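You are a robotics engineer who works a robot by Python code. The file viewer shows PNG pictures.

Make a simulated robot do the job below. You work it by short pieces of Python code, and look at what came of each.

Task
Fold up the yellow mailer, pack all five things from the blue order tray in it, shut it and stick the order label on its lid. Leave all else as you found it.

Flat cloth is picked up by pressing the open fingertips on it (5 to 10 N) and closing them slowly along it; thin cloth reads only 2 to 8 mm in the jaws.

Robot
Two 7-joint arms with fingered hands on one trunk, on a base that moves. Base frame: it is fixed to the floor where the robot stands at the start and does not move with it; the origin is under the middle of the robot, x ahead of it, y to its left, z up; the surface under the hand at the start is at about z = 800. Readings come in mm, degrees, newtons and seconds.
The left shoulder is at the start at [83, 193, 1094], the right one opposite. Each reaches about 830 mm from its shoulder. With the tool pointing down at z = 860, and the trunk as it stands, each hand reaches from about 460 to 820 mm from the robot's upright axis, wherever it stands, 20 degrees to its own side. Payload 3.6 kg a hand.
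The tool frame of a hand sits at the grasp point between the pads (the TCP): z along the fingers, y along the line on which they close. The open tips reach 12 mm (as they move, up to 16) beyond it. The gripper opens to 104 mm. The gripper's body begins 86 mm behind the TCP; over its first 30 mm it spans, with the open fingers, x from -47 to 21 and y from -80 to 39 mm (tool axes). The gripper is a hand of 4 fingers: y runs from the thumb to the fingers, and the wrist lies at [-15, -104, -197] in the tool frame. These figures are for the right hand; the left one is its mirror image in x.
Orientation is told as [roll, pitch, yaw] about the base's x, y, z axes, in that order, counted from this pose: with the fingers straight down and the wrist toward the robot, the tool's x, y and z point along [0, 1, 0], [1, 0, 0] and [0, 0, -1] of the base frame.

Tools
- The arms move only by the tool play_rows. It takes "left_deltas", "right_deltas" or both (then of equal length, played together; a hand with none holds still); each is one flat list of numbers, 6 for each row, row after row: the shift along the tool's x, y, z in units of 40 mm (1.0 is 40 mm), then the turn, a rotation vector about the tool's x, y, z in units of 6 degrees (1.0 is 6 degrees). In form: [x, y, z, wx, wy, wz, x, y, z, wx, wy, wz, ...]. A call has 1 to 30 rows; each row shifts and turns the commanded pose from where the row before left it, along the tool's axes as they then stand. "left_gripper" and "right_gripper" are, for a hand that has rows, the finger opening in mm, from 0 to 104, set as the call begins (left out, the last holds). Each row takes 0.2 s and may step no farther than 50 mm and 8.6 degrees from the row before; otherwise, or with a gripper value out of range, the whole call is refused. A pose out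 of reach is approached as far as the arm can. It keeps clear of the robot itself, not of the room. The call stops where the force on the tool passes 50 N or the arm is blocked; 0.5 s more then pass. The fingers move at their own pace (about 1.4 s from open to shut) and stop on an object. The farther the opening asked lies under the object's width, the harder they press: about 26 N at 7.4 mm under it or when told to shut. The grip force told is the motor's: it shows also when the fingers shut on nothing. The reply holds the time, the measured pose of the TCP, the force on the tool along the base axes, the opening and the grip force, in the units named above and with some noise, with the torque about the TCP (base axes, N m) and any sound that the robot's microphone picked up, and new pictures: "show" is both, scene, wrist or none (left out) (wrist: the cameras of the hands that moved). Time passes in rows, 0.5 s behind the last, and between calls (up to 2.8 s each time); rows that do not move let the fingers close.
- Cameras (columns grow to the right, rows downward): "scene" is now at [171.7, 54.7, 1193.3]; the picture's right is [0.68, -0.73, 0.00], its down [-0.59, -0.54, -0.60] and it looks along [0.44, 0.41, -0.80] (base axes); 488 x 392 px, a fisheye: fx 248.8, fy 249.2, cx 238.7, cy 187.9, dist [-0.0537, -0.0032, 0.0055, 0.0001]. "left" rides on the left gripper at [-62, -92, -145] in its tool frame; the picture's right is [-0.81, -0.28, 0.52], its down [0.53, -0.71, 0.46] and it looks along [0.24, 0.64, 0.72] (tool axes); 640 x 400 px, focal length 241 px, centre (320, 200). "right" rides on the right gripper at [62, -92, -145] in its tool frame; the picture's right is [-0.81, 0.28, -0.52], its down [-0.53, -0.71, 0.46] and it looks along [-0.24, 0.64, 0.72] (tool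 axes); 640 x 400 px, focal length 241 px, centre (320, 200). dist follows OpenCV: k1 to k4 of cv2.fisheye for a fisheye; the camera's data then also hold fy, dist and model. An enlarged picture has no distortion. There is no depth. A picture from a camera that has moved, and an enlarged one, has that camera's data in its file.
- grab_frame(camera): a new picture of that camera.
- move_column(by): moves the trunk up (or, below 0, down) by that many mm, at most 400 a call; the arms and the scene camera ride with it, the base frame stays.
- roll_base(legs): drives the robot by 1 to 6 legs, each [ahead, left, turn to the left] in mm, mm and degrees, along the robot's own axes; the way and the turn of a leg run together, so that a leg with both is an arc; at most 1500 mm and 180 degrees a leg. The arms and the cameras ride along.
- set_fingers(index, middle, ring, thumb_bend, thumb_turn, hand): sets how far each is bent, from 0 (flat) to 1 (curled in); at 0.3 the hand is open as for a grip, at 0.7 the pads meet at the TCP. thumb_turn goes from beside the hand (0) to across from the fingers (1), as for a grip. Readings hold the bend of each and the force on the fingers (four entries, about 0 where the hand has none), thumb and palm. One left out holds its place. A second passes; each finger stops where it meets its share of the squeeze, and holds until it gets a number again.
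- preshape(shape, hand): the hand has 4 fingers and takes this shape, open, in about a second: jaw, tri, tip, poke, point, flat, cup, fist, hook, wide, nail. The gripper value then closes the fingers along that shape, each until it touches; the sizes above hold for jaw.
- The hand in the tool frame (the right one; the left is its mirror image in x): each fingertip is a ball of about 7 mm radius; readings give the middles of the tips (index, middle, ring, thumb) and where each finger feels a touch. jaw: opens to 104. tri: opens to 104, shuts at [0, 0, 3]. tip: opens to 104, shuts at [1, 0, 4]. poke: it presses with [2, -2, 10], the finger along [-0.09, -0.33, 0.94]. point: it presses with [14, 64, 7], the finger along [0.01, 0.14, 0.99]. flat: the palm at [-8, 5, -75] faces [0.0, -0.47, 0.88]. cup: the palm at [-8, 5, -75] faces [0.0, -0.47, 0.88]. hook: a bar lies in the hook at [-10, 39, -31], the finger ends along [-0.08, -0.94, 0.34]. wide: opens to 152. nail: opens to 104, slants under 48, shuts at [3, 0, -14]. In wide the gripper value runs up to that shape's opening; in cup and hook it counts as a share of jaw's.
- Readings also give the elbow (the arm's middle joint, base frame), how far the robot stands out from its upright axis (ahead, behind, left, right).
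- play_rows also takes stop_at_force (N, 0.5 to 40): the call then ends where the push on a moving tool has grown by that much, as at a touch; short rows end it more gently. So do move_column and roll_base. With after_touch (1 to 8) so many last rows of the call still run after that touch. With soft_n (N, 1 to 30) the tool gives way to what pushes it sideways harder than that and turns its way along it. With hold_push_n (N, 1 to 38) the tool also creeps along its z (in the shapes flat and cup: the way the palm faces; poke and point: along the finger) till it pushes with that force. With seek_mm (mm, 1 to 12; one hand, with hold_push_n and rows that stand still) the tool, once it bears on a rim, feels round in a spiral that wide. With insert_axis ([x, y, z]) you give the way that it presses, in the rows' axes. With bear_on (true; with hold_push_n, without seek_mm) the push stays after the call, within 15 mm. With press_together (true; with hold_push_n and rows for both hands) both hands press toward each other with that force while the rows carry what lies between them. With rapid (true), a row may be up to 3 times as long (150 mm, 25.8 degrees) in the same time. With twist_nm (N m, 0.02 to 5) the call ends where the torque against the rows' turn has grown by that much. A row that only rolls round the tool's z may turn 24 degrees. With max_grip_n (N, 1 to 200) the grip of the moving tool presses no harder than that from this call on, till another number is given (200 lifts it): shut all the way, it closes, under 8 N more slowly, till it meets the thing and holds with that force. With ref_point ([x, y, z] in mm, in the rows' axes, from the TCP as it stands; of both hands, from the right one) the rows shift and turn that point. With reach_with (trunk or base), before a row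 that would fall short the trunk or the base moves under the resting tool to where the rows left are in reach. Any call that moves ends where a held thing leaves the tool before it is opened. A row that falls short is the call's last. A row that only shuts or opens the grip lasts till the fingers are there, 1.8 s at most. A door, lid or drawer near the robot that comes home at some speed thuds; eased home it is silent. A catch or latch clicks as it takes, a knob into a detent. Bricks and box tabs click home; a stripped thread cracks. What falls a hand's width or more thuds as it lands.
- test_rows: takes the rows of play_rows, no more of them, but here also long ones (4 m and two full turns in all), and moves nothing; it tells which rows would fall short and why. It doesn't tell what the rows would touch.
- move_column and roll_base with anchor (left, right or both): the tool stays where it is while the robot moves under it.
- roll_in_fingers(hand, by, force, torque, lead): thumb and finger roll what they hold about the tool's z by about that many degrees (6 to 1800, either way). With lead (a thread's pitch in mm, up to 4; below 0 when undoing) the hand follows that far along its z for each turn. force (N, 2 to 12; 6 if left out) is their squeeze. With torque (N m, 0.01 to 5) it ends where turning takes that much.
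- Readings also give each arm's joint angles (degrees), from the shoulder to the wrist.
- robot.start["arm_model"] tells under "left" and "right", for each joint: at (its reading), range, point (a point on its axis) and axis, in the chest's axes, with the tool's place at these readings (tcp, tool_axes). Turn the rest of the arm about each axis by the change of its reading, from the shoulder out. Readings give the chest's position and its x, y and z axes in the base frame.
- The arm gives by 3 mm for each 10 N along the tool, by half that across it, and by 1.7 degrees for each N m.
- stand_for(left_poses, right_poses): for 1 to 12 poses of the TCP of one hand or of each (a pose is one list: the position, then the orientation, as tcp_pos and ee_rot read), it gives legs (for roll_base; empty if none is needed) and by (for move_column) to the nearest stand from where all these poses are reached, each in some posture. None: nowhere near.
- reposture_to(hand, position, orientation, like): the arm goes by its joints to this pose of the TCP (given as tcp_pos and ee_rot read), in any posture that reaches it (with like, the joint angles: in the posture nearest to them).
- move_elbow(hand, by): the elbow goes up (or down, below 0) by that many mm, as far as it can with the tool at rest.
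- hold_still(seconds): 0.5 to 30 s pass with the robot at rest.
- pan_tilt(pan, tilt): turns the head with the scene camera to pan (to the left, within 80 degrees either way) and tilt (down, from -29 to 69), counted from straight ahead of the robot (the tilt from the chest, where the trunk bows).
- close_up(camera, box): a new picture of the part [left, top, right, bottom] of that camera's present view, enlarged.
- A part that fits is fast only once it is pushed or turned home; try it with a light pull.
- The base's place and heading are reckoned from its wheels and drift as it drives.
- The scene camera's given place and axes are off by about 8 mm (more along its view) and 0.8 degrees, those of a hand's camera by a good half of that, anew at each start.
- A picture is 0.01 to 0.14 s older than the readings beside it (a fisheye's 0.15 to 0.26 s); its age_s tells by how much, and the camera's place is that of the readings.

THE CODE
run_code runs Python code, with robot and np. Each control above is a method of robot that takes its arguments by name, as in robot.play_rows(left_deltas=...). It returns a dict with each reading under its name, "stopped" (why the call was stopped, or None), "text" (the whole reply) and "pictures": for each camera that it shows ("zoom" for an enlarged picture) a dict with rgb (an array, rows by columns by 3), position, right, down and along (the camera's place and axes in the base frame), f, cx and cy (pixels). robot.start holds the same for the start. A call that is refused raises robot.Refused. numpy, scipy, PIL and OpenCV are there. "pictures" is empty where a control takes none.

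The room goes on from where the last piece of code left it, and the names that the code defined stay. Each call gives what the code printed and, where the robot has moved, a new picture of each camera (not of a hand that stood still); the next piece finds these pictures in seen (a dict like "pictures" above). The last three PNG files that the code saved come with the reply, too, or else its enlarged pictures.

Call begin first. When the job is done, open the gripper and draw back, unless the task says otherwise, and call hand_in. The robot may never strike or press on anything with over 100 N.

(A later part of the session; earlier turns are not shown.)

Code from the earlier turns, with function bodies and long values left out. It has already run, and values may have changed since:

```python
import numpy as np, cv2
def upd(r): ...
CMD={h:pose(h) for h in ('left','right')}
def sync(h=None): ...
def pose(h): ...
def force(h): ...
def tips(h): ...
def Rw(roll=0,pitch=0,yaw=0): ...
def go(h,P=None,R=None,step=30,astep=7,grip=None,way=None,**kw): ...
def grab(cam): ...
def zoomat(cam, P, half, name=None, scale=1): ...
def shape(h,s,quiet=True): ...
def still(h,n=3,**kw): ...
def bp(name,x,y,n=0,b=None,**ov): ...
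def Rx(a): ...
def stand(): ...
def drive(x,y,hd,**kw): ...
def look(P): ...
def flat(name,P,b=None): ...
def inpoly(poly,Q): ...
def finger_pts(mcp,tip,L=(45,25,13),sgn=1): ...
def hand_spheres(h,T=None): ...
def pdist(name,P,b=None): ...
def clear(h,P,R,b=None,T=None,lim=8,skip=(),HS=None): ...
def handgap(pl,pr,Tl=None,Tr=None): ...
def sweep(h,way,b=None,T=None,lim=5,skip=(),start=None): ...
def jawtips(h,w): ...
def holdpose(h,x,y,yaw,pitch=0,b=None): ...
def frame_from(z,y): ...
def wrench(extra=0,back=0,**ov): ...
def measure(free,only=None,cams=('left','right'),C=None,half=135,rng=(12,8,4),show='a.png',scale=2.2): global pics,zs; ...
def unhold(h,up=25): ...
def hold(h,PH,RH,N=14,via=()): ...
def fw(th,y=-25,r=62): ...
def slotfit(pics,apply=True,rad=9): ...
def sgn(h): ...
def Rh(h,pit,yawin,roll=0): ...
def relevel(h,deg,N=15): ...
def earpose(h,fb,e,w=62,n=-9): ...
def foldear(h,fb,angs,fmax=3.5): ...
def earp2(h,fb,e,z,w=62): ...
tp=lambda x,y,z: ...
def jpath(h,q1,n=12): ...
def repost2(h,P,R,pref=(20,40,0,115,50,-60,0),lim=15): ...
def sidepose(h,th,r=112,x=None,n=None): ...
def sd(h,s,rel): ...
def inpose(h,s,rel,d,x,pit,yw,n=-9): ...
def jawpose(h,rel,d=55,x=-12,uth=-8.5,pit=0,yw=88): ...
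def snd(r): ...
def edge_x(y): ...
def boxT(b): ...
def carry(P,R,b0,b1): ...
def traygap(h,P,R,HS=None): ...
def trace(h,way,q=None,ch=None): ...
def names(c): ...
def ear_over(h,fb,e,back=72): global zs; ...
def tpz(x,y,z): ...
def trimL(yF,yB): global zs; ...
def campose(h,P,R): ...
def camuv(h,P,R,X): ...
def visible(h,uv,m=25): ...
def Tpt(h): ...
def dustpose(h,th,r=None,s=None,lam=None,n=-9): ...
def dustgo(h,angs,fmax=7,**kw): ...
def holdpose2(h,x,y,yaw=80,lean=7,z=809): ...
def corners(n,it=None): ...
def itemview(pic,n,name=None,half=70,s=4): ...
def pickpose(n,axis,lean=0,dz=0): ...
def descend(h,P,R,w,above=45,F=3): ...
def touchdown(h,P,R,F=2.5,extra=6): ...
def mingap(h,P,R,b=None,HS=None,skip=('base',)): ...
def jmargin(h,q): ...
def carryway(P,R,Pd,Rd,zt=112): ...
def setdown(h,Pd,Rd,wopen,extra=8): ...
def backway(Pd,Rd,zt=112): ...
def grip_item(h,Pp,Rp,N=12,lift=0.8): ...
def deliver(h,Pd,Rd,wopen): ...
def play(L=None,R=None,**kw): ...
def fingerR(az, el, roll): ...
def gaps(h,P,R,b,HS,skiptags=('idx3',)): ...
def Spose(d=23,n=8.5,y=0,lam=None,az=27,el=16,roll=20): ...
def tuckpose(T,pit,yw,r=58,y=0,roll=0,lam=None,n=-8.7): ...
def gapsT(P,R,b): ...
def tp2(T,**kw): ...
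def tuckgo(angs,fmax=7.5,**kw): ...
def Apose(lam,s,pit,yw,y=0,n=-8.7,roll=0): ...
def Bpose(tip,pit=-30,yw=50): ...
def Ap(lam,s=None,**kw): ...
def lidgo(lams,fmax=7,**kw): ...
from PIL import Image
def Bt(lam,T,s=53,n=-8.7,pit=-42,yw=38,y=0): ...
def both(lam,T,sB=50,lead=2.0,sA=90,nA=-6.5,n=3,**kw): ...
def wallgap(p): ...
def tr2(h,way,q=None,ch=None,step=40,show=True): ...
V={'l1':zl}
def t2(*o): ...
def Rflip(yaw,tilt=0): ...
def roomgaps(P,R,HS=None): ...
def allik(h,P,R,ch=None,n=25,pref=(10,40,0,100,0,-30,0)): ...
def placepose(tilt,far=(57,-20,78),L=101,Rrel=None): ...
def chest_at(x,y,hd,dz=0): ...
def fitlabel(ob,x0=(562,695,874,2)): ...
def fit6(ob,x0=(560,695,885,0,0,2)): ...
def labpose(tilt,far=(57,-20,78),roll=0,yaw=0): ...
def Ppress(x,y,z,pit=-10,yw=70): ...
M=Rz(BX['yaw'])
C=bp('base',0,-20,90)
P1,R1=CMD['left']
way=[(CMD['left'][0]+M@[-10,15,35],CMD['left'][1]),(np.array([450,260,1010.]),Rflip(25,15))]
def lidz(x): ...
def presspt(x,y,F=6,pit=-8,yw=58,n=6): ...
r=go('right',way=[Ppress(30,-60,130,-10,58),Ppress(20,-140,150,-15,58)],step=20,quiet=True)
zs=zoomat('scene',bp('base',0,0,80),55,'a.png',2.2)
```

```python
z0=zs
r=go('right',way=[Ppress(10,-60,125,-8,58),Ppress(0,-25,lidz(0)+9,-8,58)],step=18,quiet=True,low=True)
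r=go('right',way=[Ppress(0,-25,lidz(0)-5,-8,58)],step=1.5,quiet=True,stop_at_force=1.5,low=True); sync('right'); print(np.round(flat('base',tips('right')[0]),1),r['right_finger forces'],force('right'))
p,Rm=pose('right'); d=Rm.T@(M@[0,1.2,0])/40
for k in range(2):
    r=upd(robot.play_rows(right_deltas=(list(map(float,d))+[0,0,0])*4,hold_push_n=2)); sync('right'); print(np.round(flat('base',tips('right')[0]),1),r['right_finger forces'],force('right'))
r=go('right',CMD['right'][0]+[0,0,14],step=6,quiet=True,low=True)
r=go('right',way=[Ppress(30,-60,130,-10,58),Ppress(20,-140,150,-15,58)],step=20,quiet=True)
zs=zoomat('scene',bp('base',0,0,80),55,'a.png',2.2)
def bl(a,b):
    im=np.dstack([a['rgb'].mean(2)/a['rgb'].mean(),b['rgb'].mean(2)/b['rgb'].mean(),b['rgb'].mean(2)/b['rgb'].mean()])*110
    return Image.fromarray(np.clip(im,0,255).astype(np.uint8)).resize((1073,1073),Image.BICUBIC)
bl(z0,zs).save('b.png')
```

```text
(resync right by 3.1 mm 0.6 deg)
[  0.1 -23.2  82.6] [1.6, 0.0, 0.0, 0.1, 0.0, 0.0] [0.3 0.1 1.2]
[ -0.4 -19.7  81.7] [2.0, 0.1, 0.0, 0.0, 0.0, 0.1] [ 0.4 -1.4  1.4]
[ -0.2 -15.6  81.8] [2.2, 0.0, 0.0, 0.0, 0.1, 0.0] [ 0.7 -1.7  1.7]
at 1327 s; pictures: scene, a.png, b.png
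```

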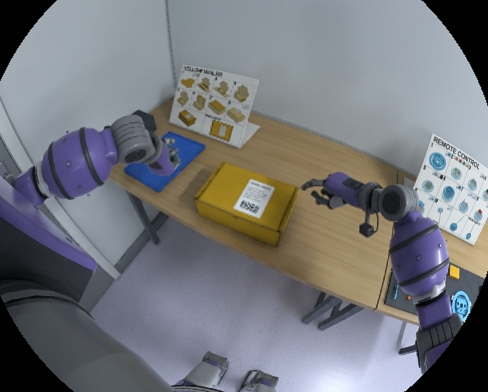

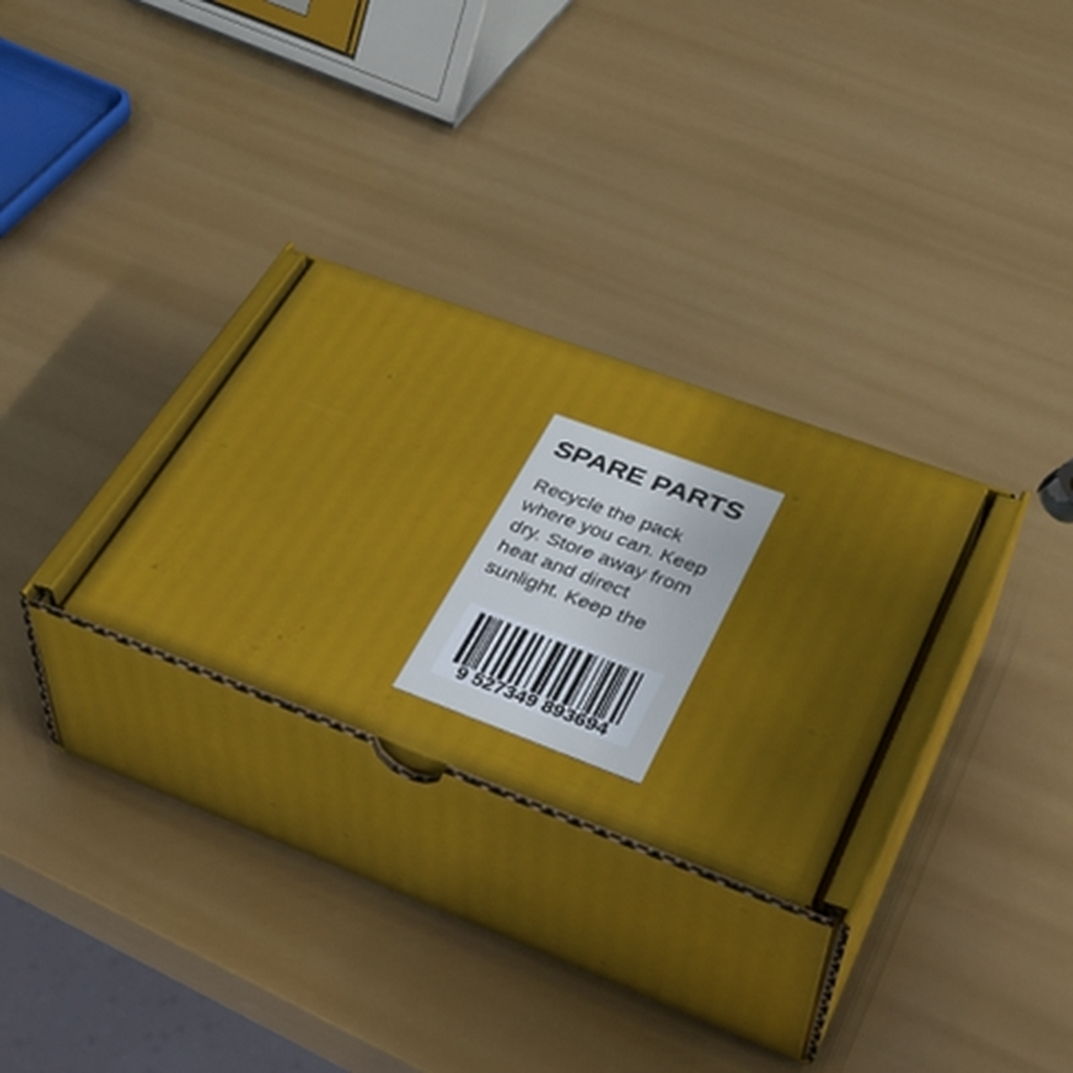

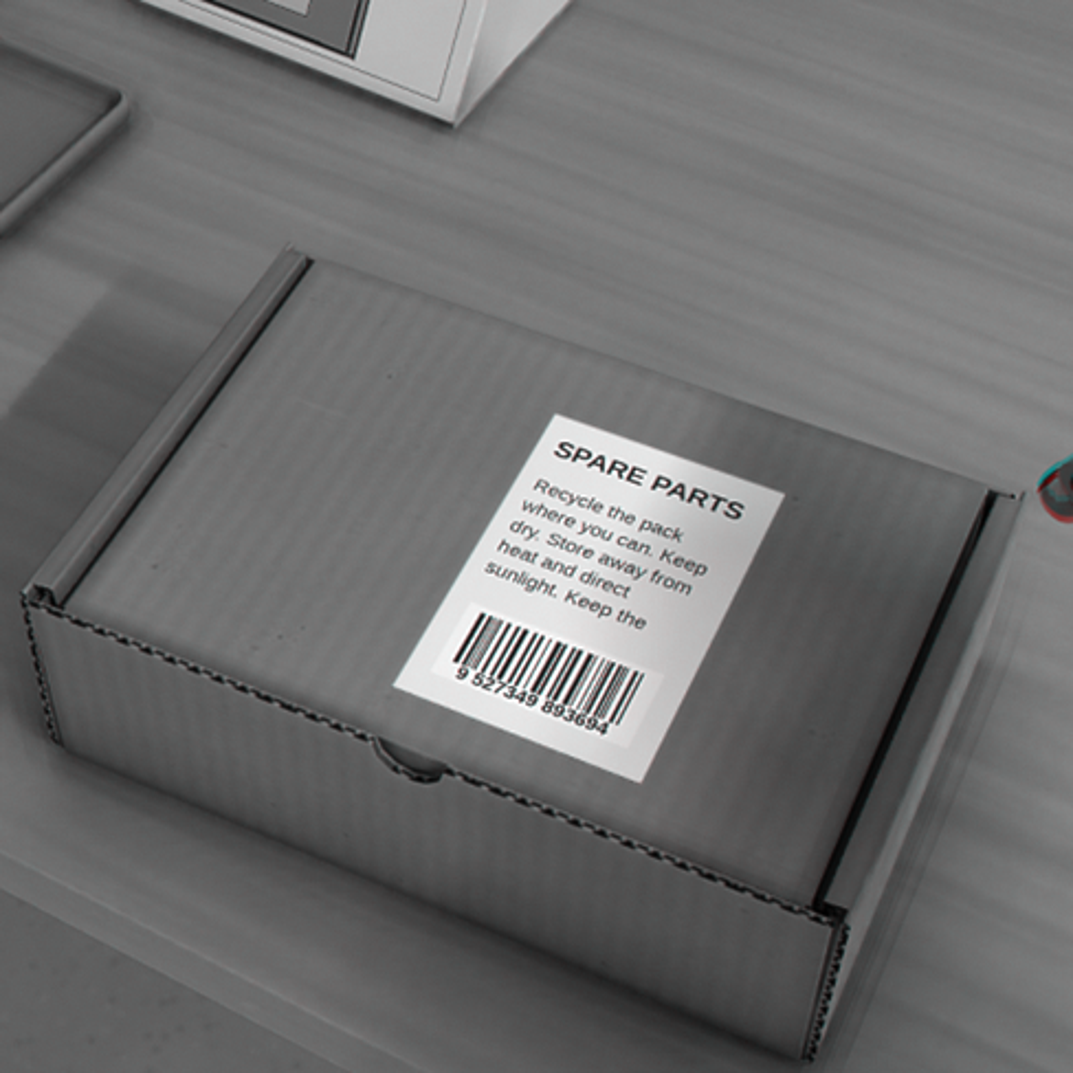

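```python
Hh=cv2.getPerspectiveTransform(np.float32([[291,245],[1028,495],[846,925],[21,597]]),np.float32([[83,127],[83,-127],[-83,-127],[-83,127]]))
print(np.round(cv2.perspectiveTransform(np.float32([[[556,415],[784,493],[641,782],[394,687]]]),Hh),1))
r=go('right',way=[(np.array([560,-220,1030.]),Rw(0,-30,35))],step=22,astep=5,quiet=True)
shape('right','jaw'); shape('left','jaw')
r=play(L=[CMD['left']]*7,R=[CMD['right']]*7,left_gripper=104,right_gripper=104,quiet=True,max_grip_n=200)
p,hd=stand()
r=drive(p[0]-130,p[1]-15,hd)
r=upd(robot.hold_still(seconds=10))
look(bp('base',0,-60,40))
zs=zoomat('scene',bp('base',0,0,60),50,'a.png',2.2)
s0=robot.start['pictures']['scene']['rgb']; s1=grab('scene')['rgb']
Image.fromarray(np.hstack([s0,s1])).resize((1952,784),Image.BICUBIC).save('b.png')
zoomat('scene',[600,-560,810],55,'c.png',2)
print(r['text'].split('\n')[-1])
```

```text
[[[ 50.8  16. ]
  [ 51.4 -59.6]
  [-64.7 -61. ]
  [-65.1  14.6]]]
  (resync right by 2.6 mm 0.4 deg)
  (resync right by 2.5 mm 0.1 deg)
L p=[ 318.7  246.  1008.9] rpy=[   0.6   74.9 -154.6] F=[ 0.2  0.3 -0.2] T=[-0.02, 0.02, 0.0] w=95.6 gf=0.1 ff=[0.0, 0.0, 0.0, 0.0, 0.0, 0.1] q=[  23   68  -24  118   36  -65 -126]
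R p=[ 430.  -234.2 1031.2] rpy=[ -0.3 -29.8  35.2] F=[ 1.3  0.  -0.2] T=[0.01, -0.01, -0.01] w=96.3 gf=0.1 ff=[0.0, 0.0, 0.0, 0.1, 0.1, 0.1] q=[ 21  28 -19 126  20 -55  14]
  >> stops so far: 1
(array([ -65.5, -233.9]), 12.600000000000001)
stops so far: 1
at 1352 s; pictures: scene, right, left, a.png, b.png, c.png
```

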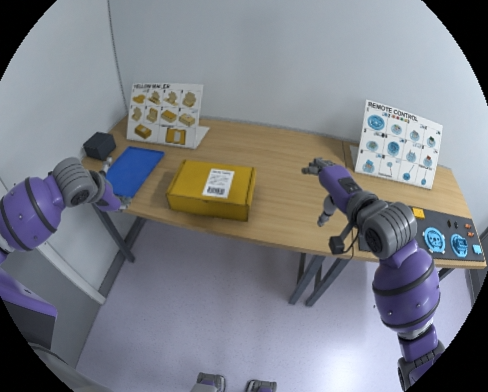

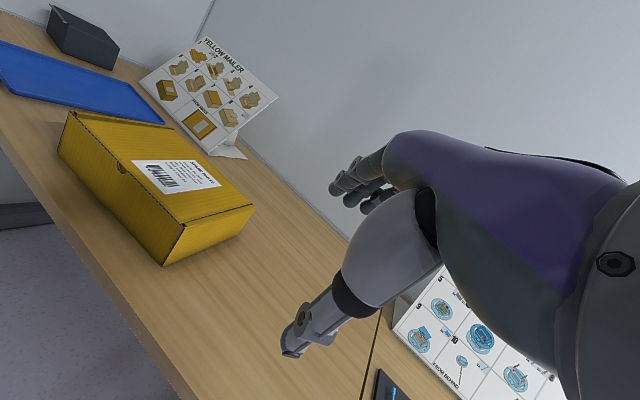

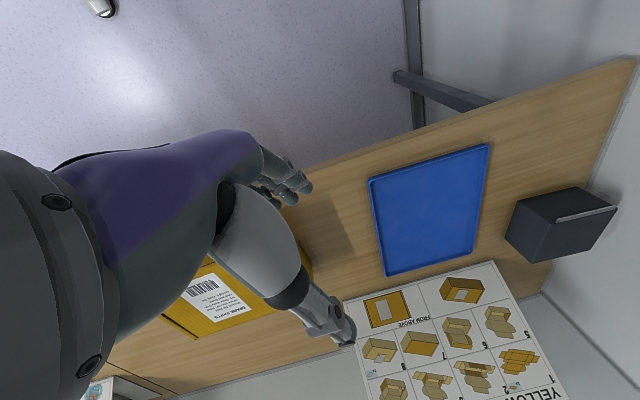

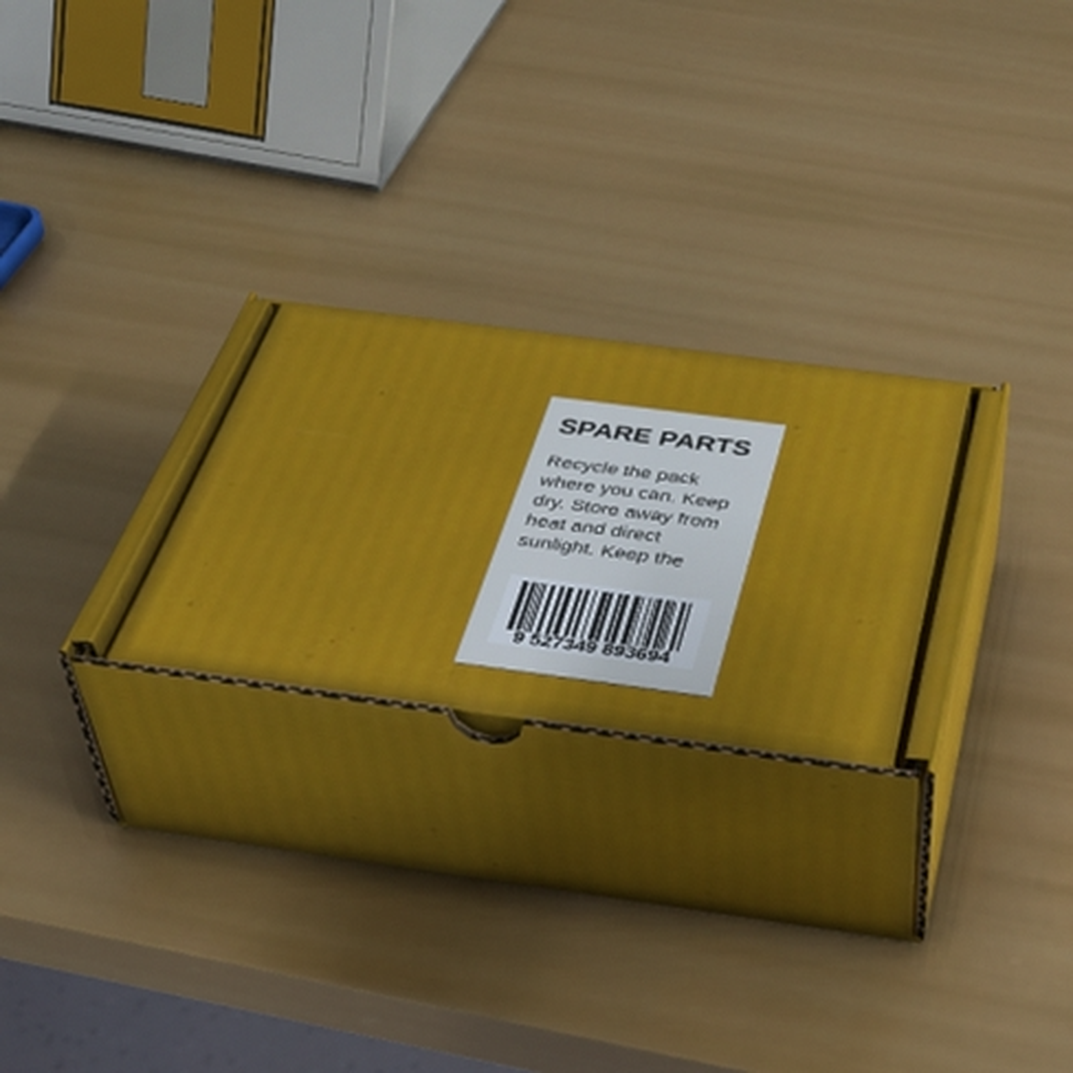

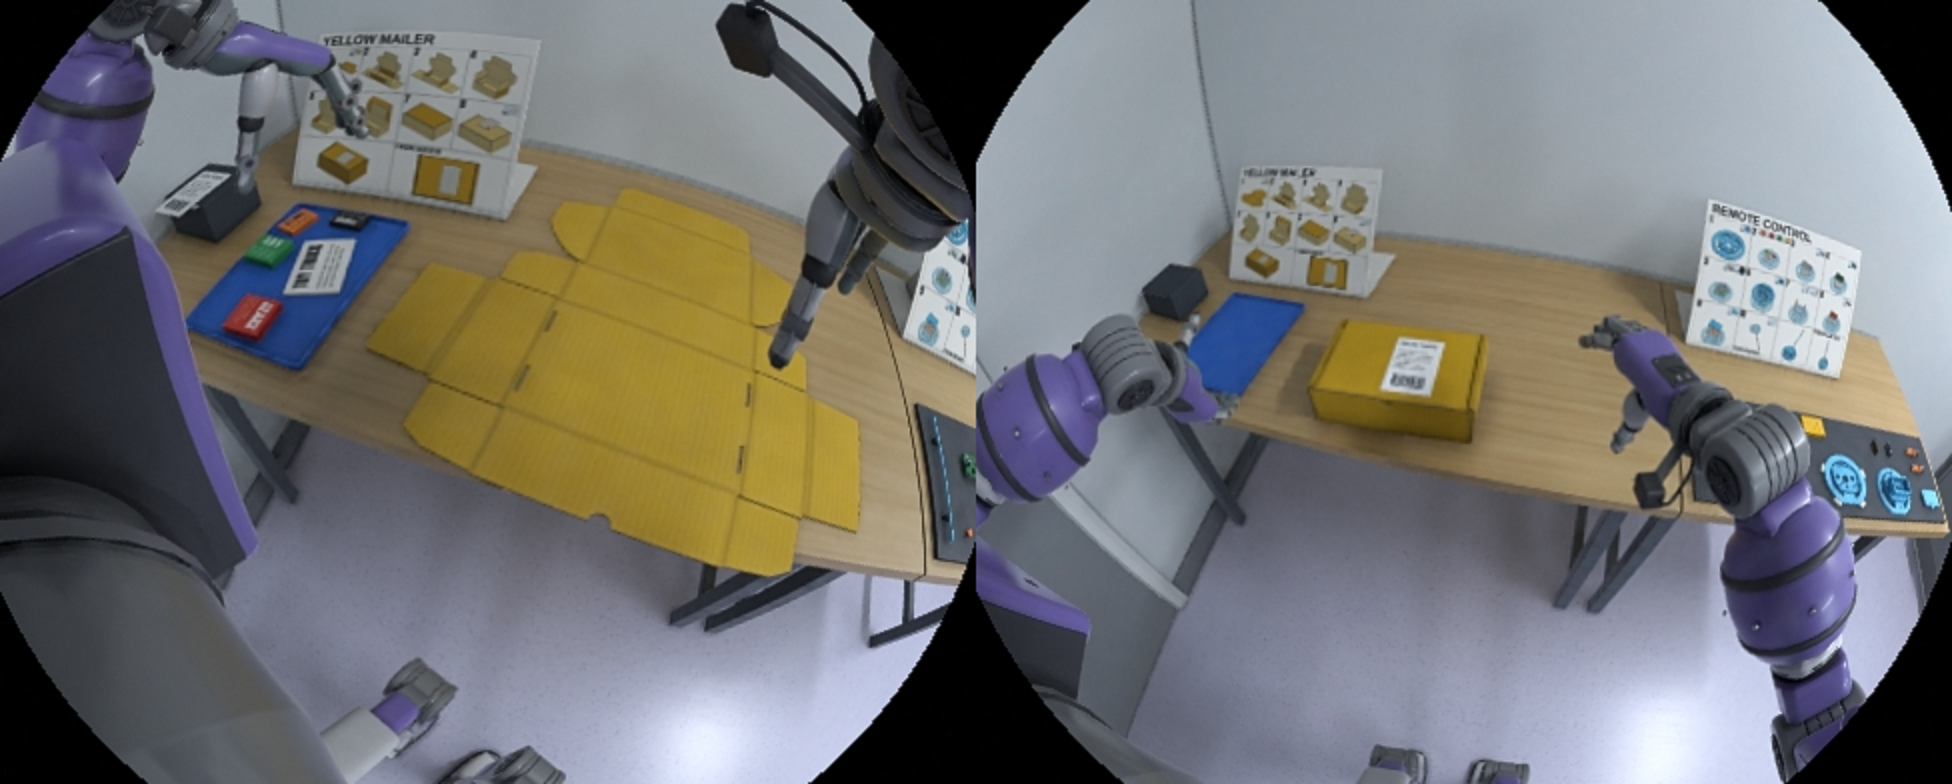

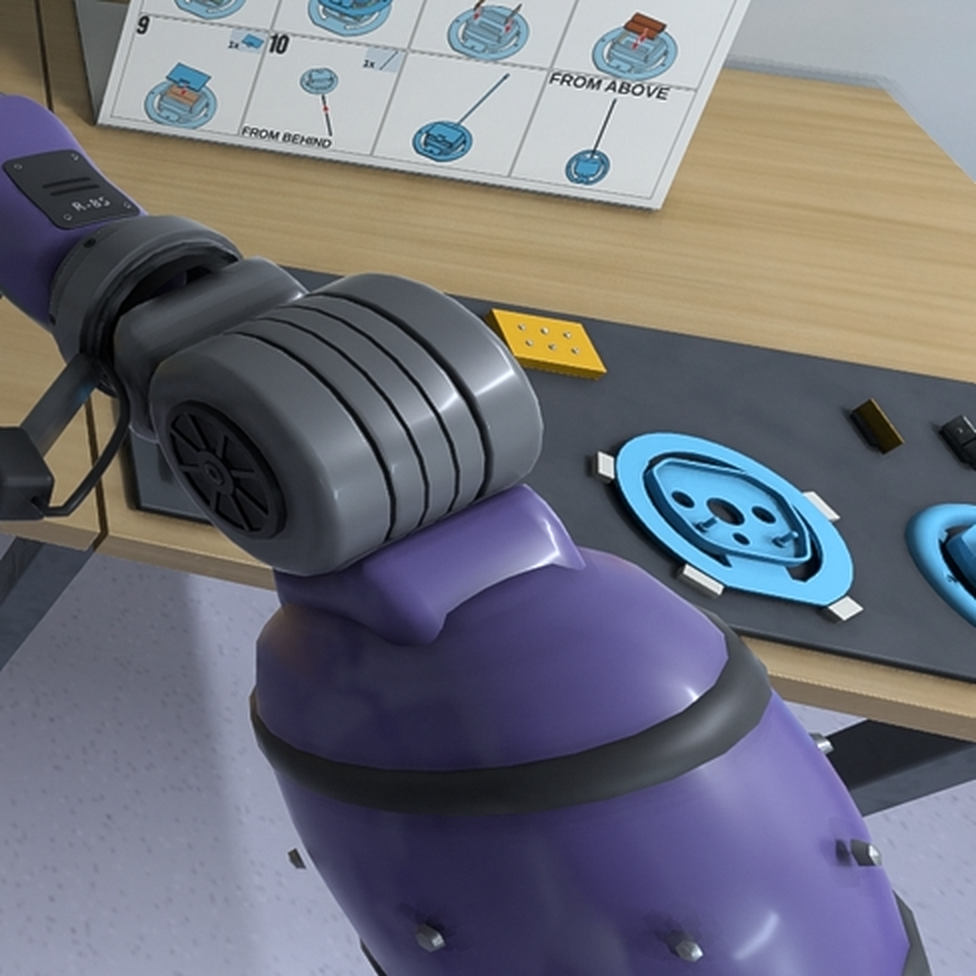

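Request:
hand_in()

```text
Handed in.
```

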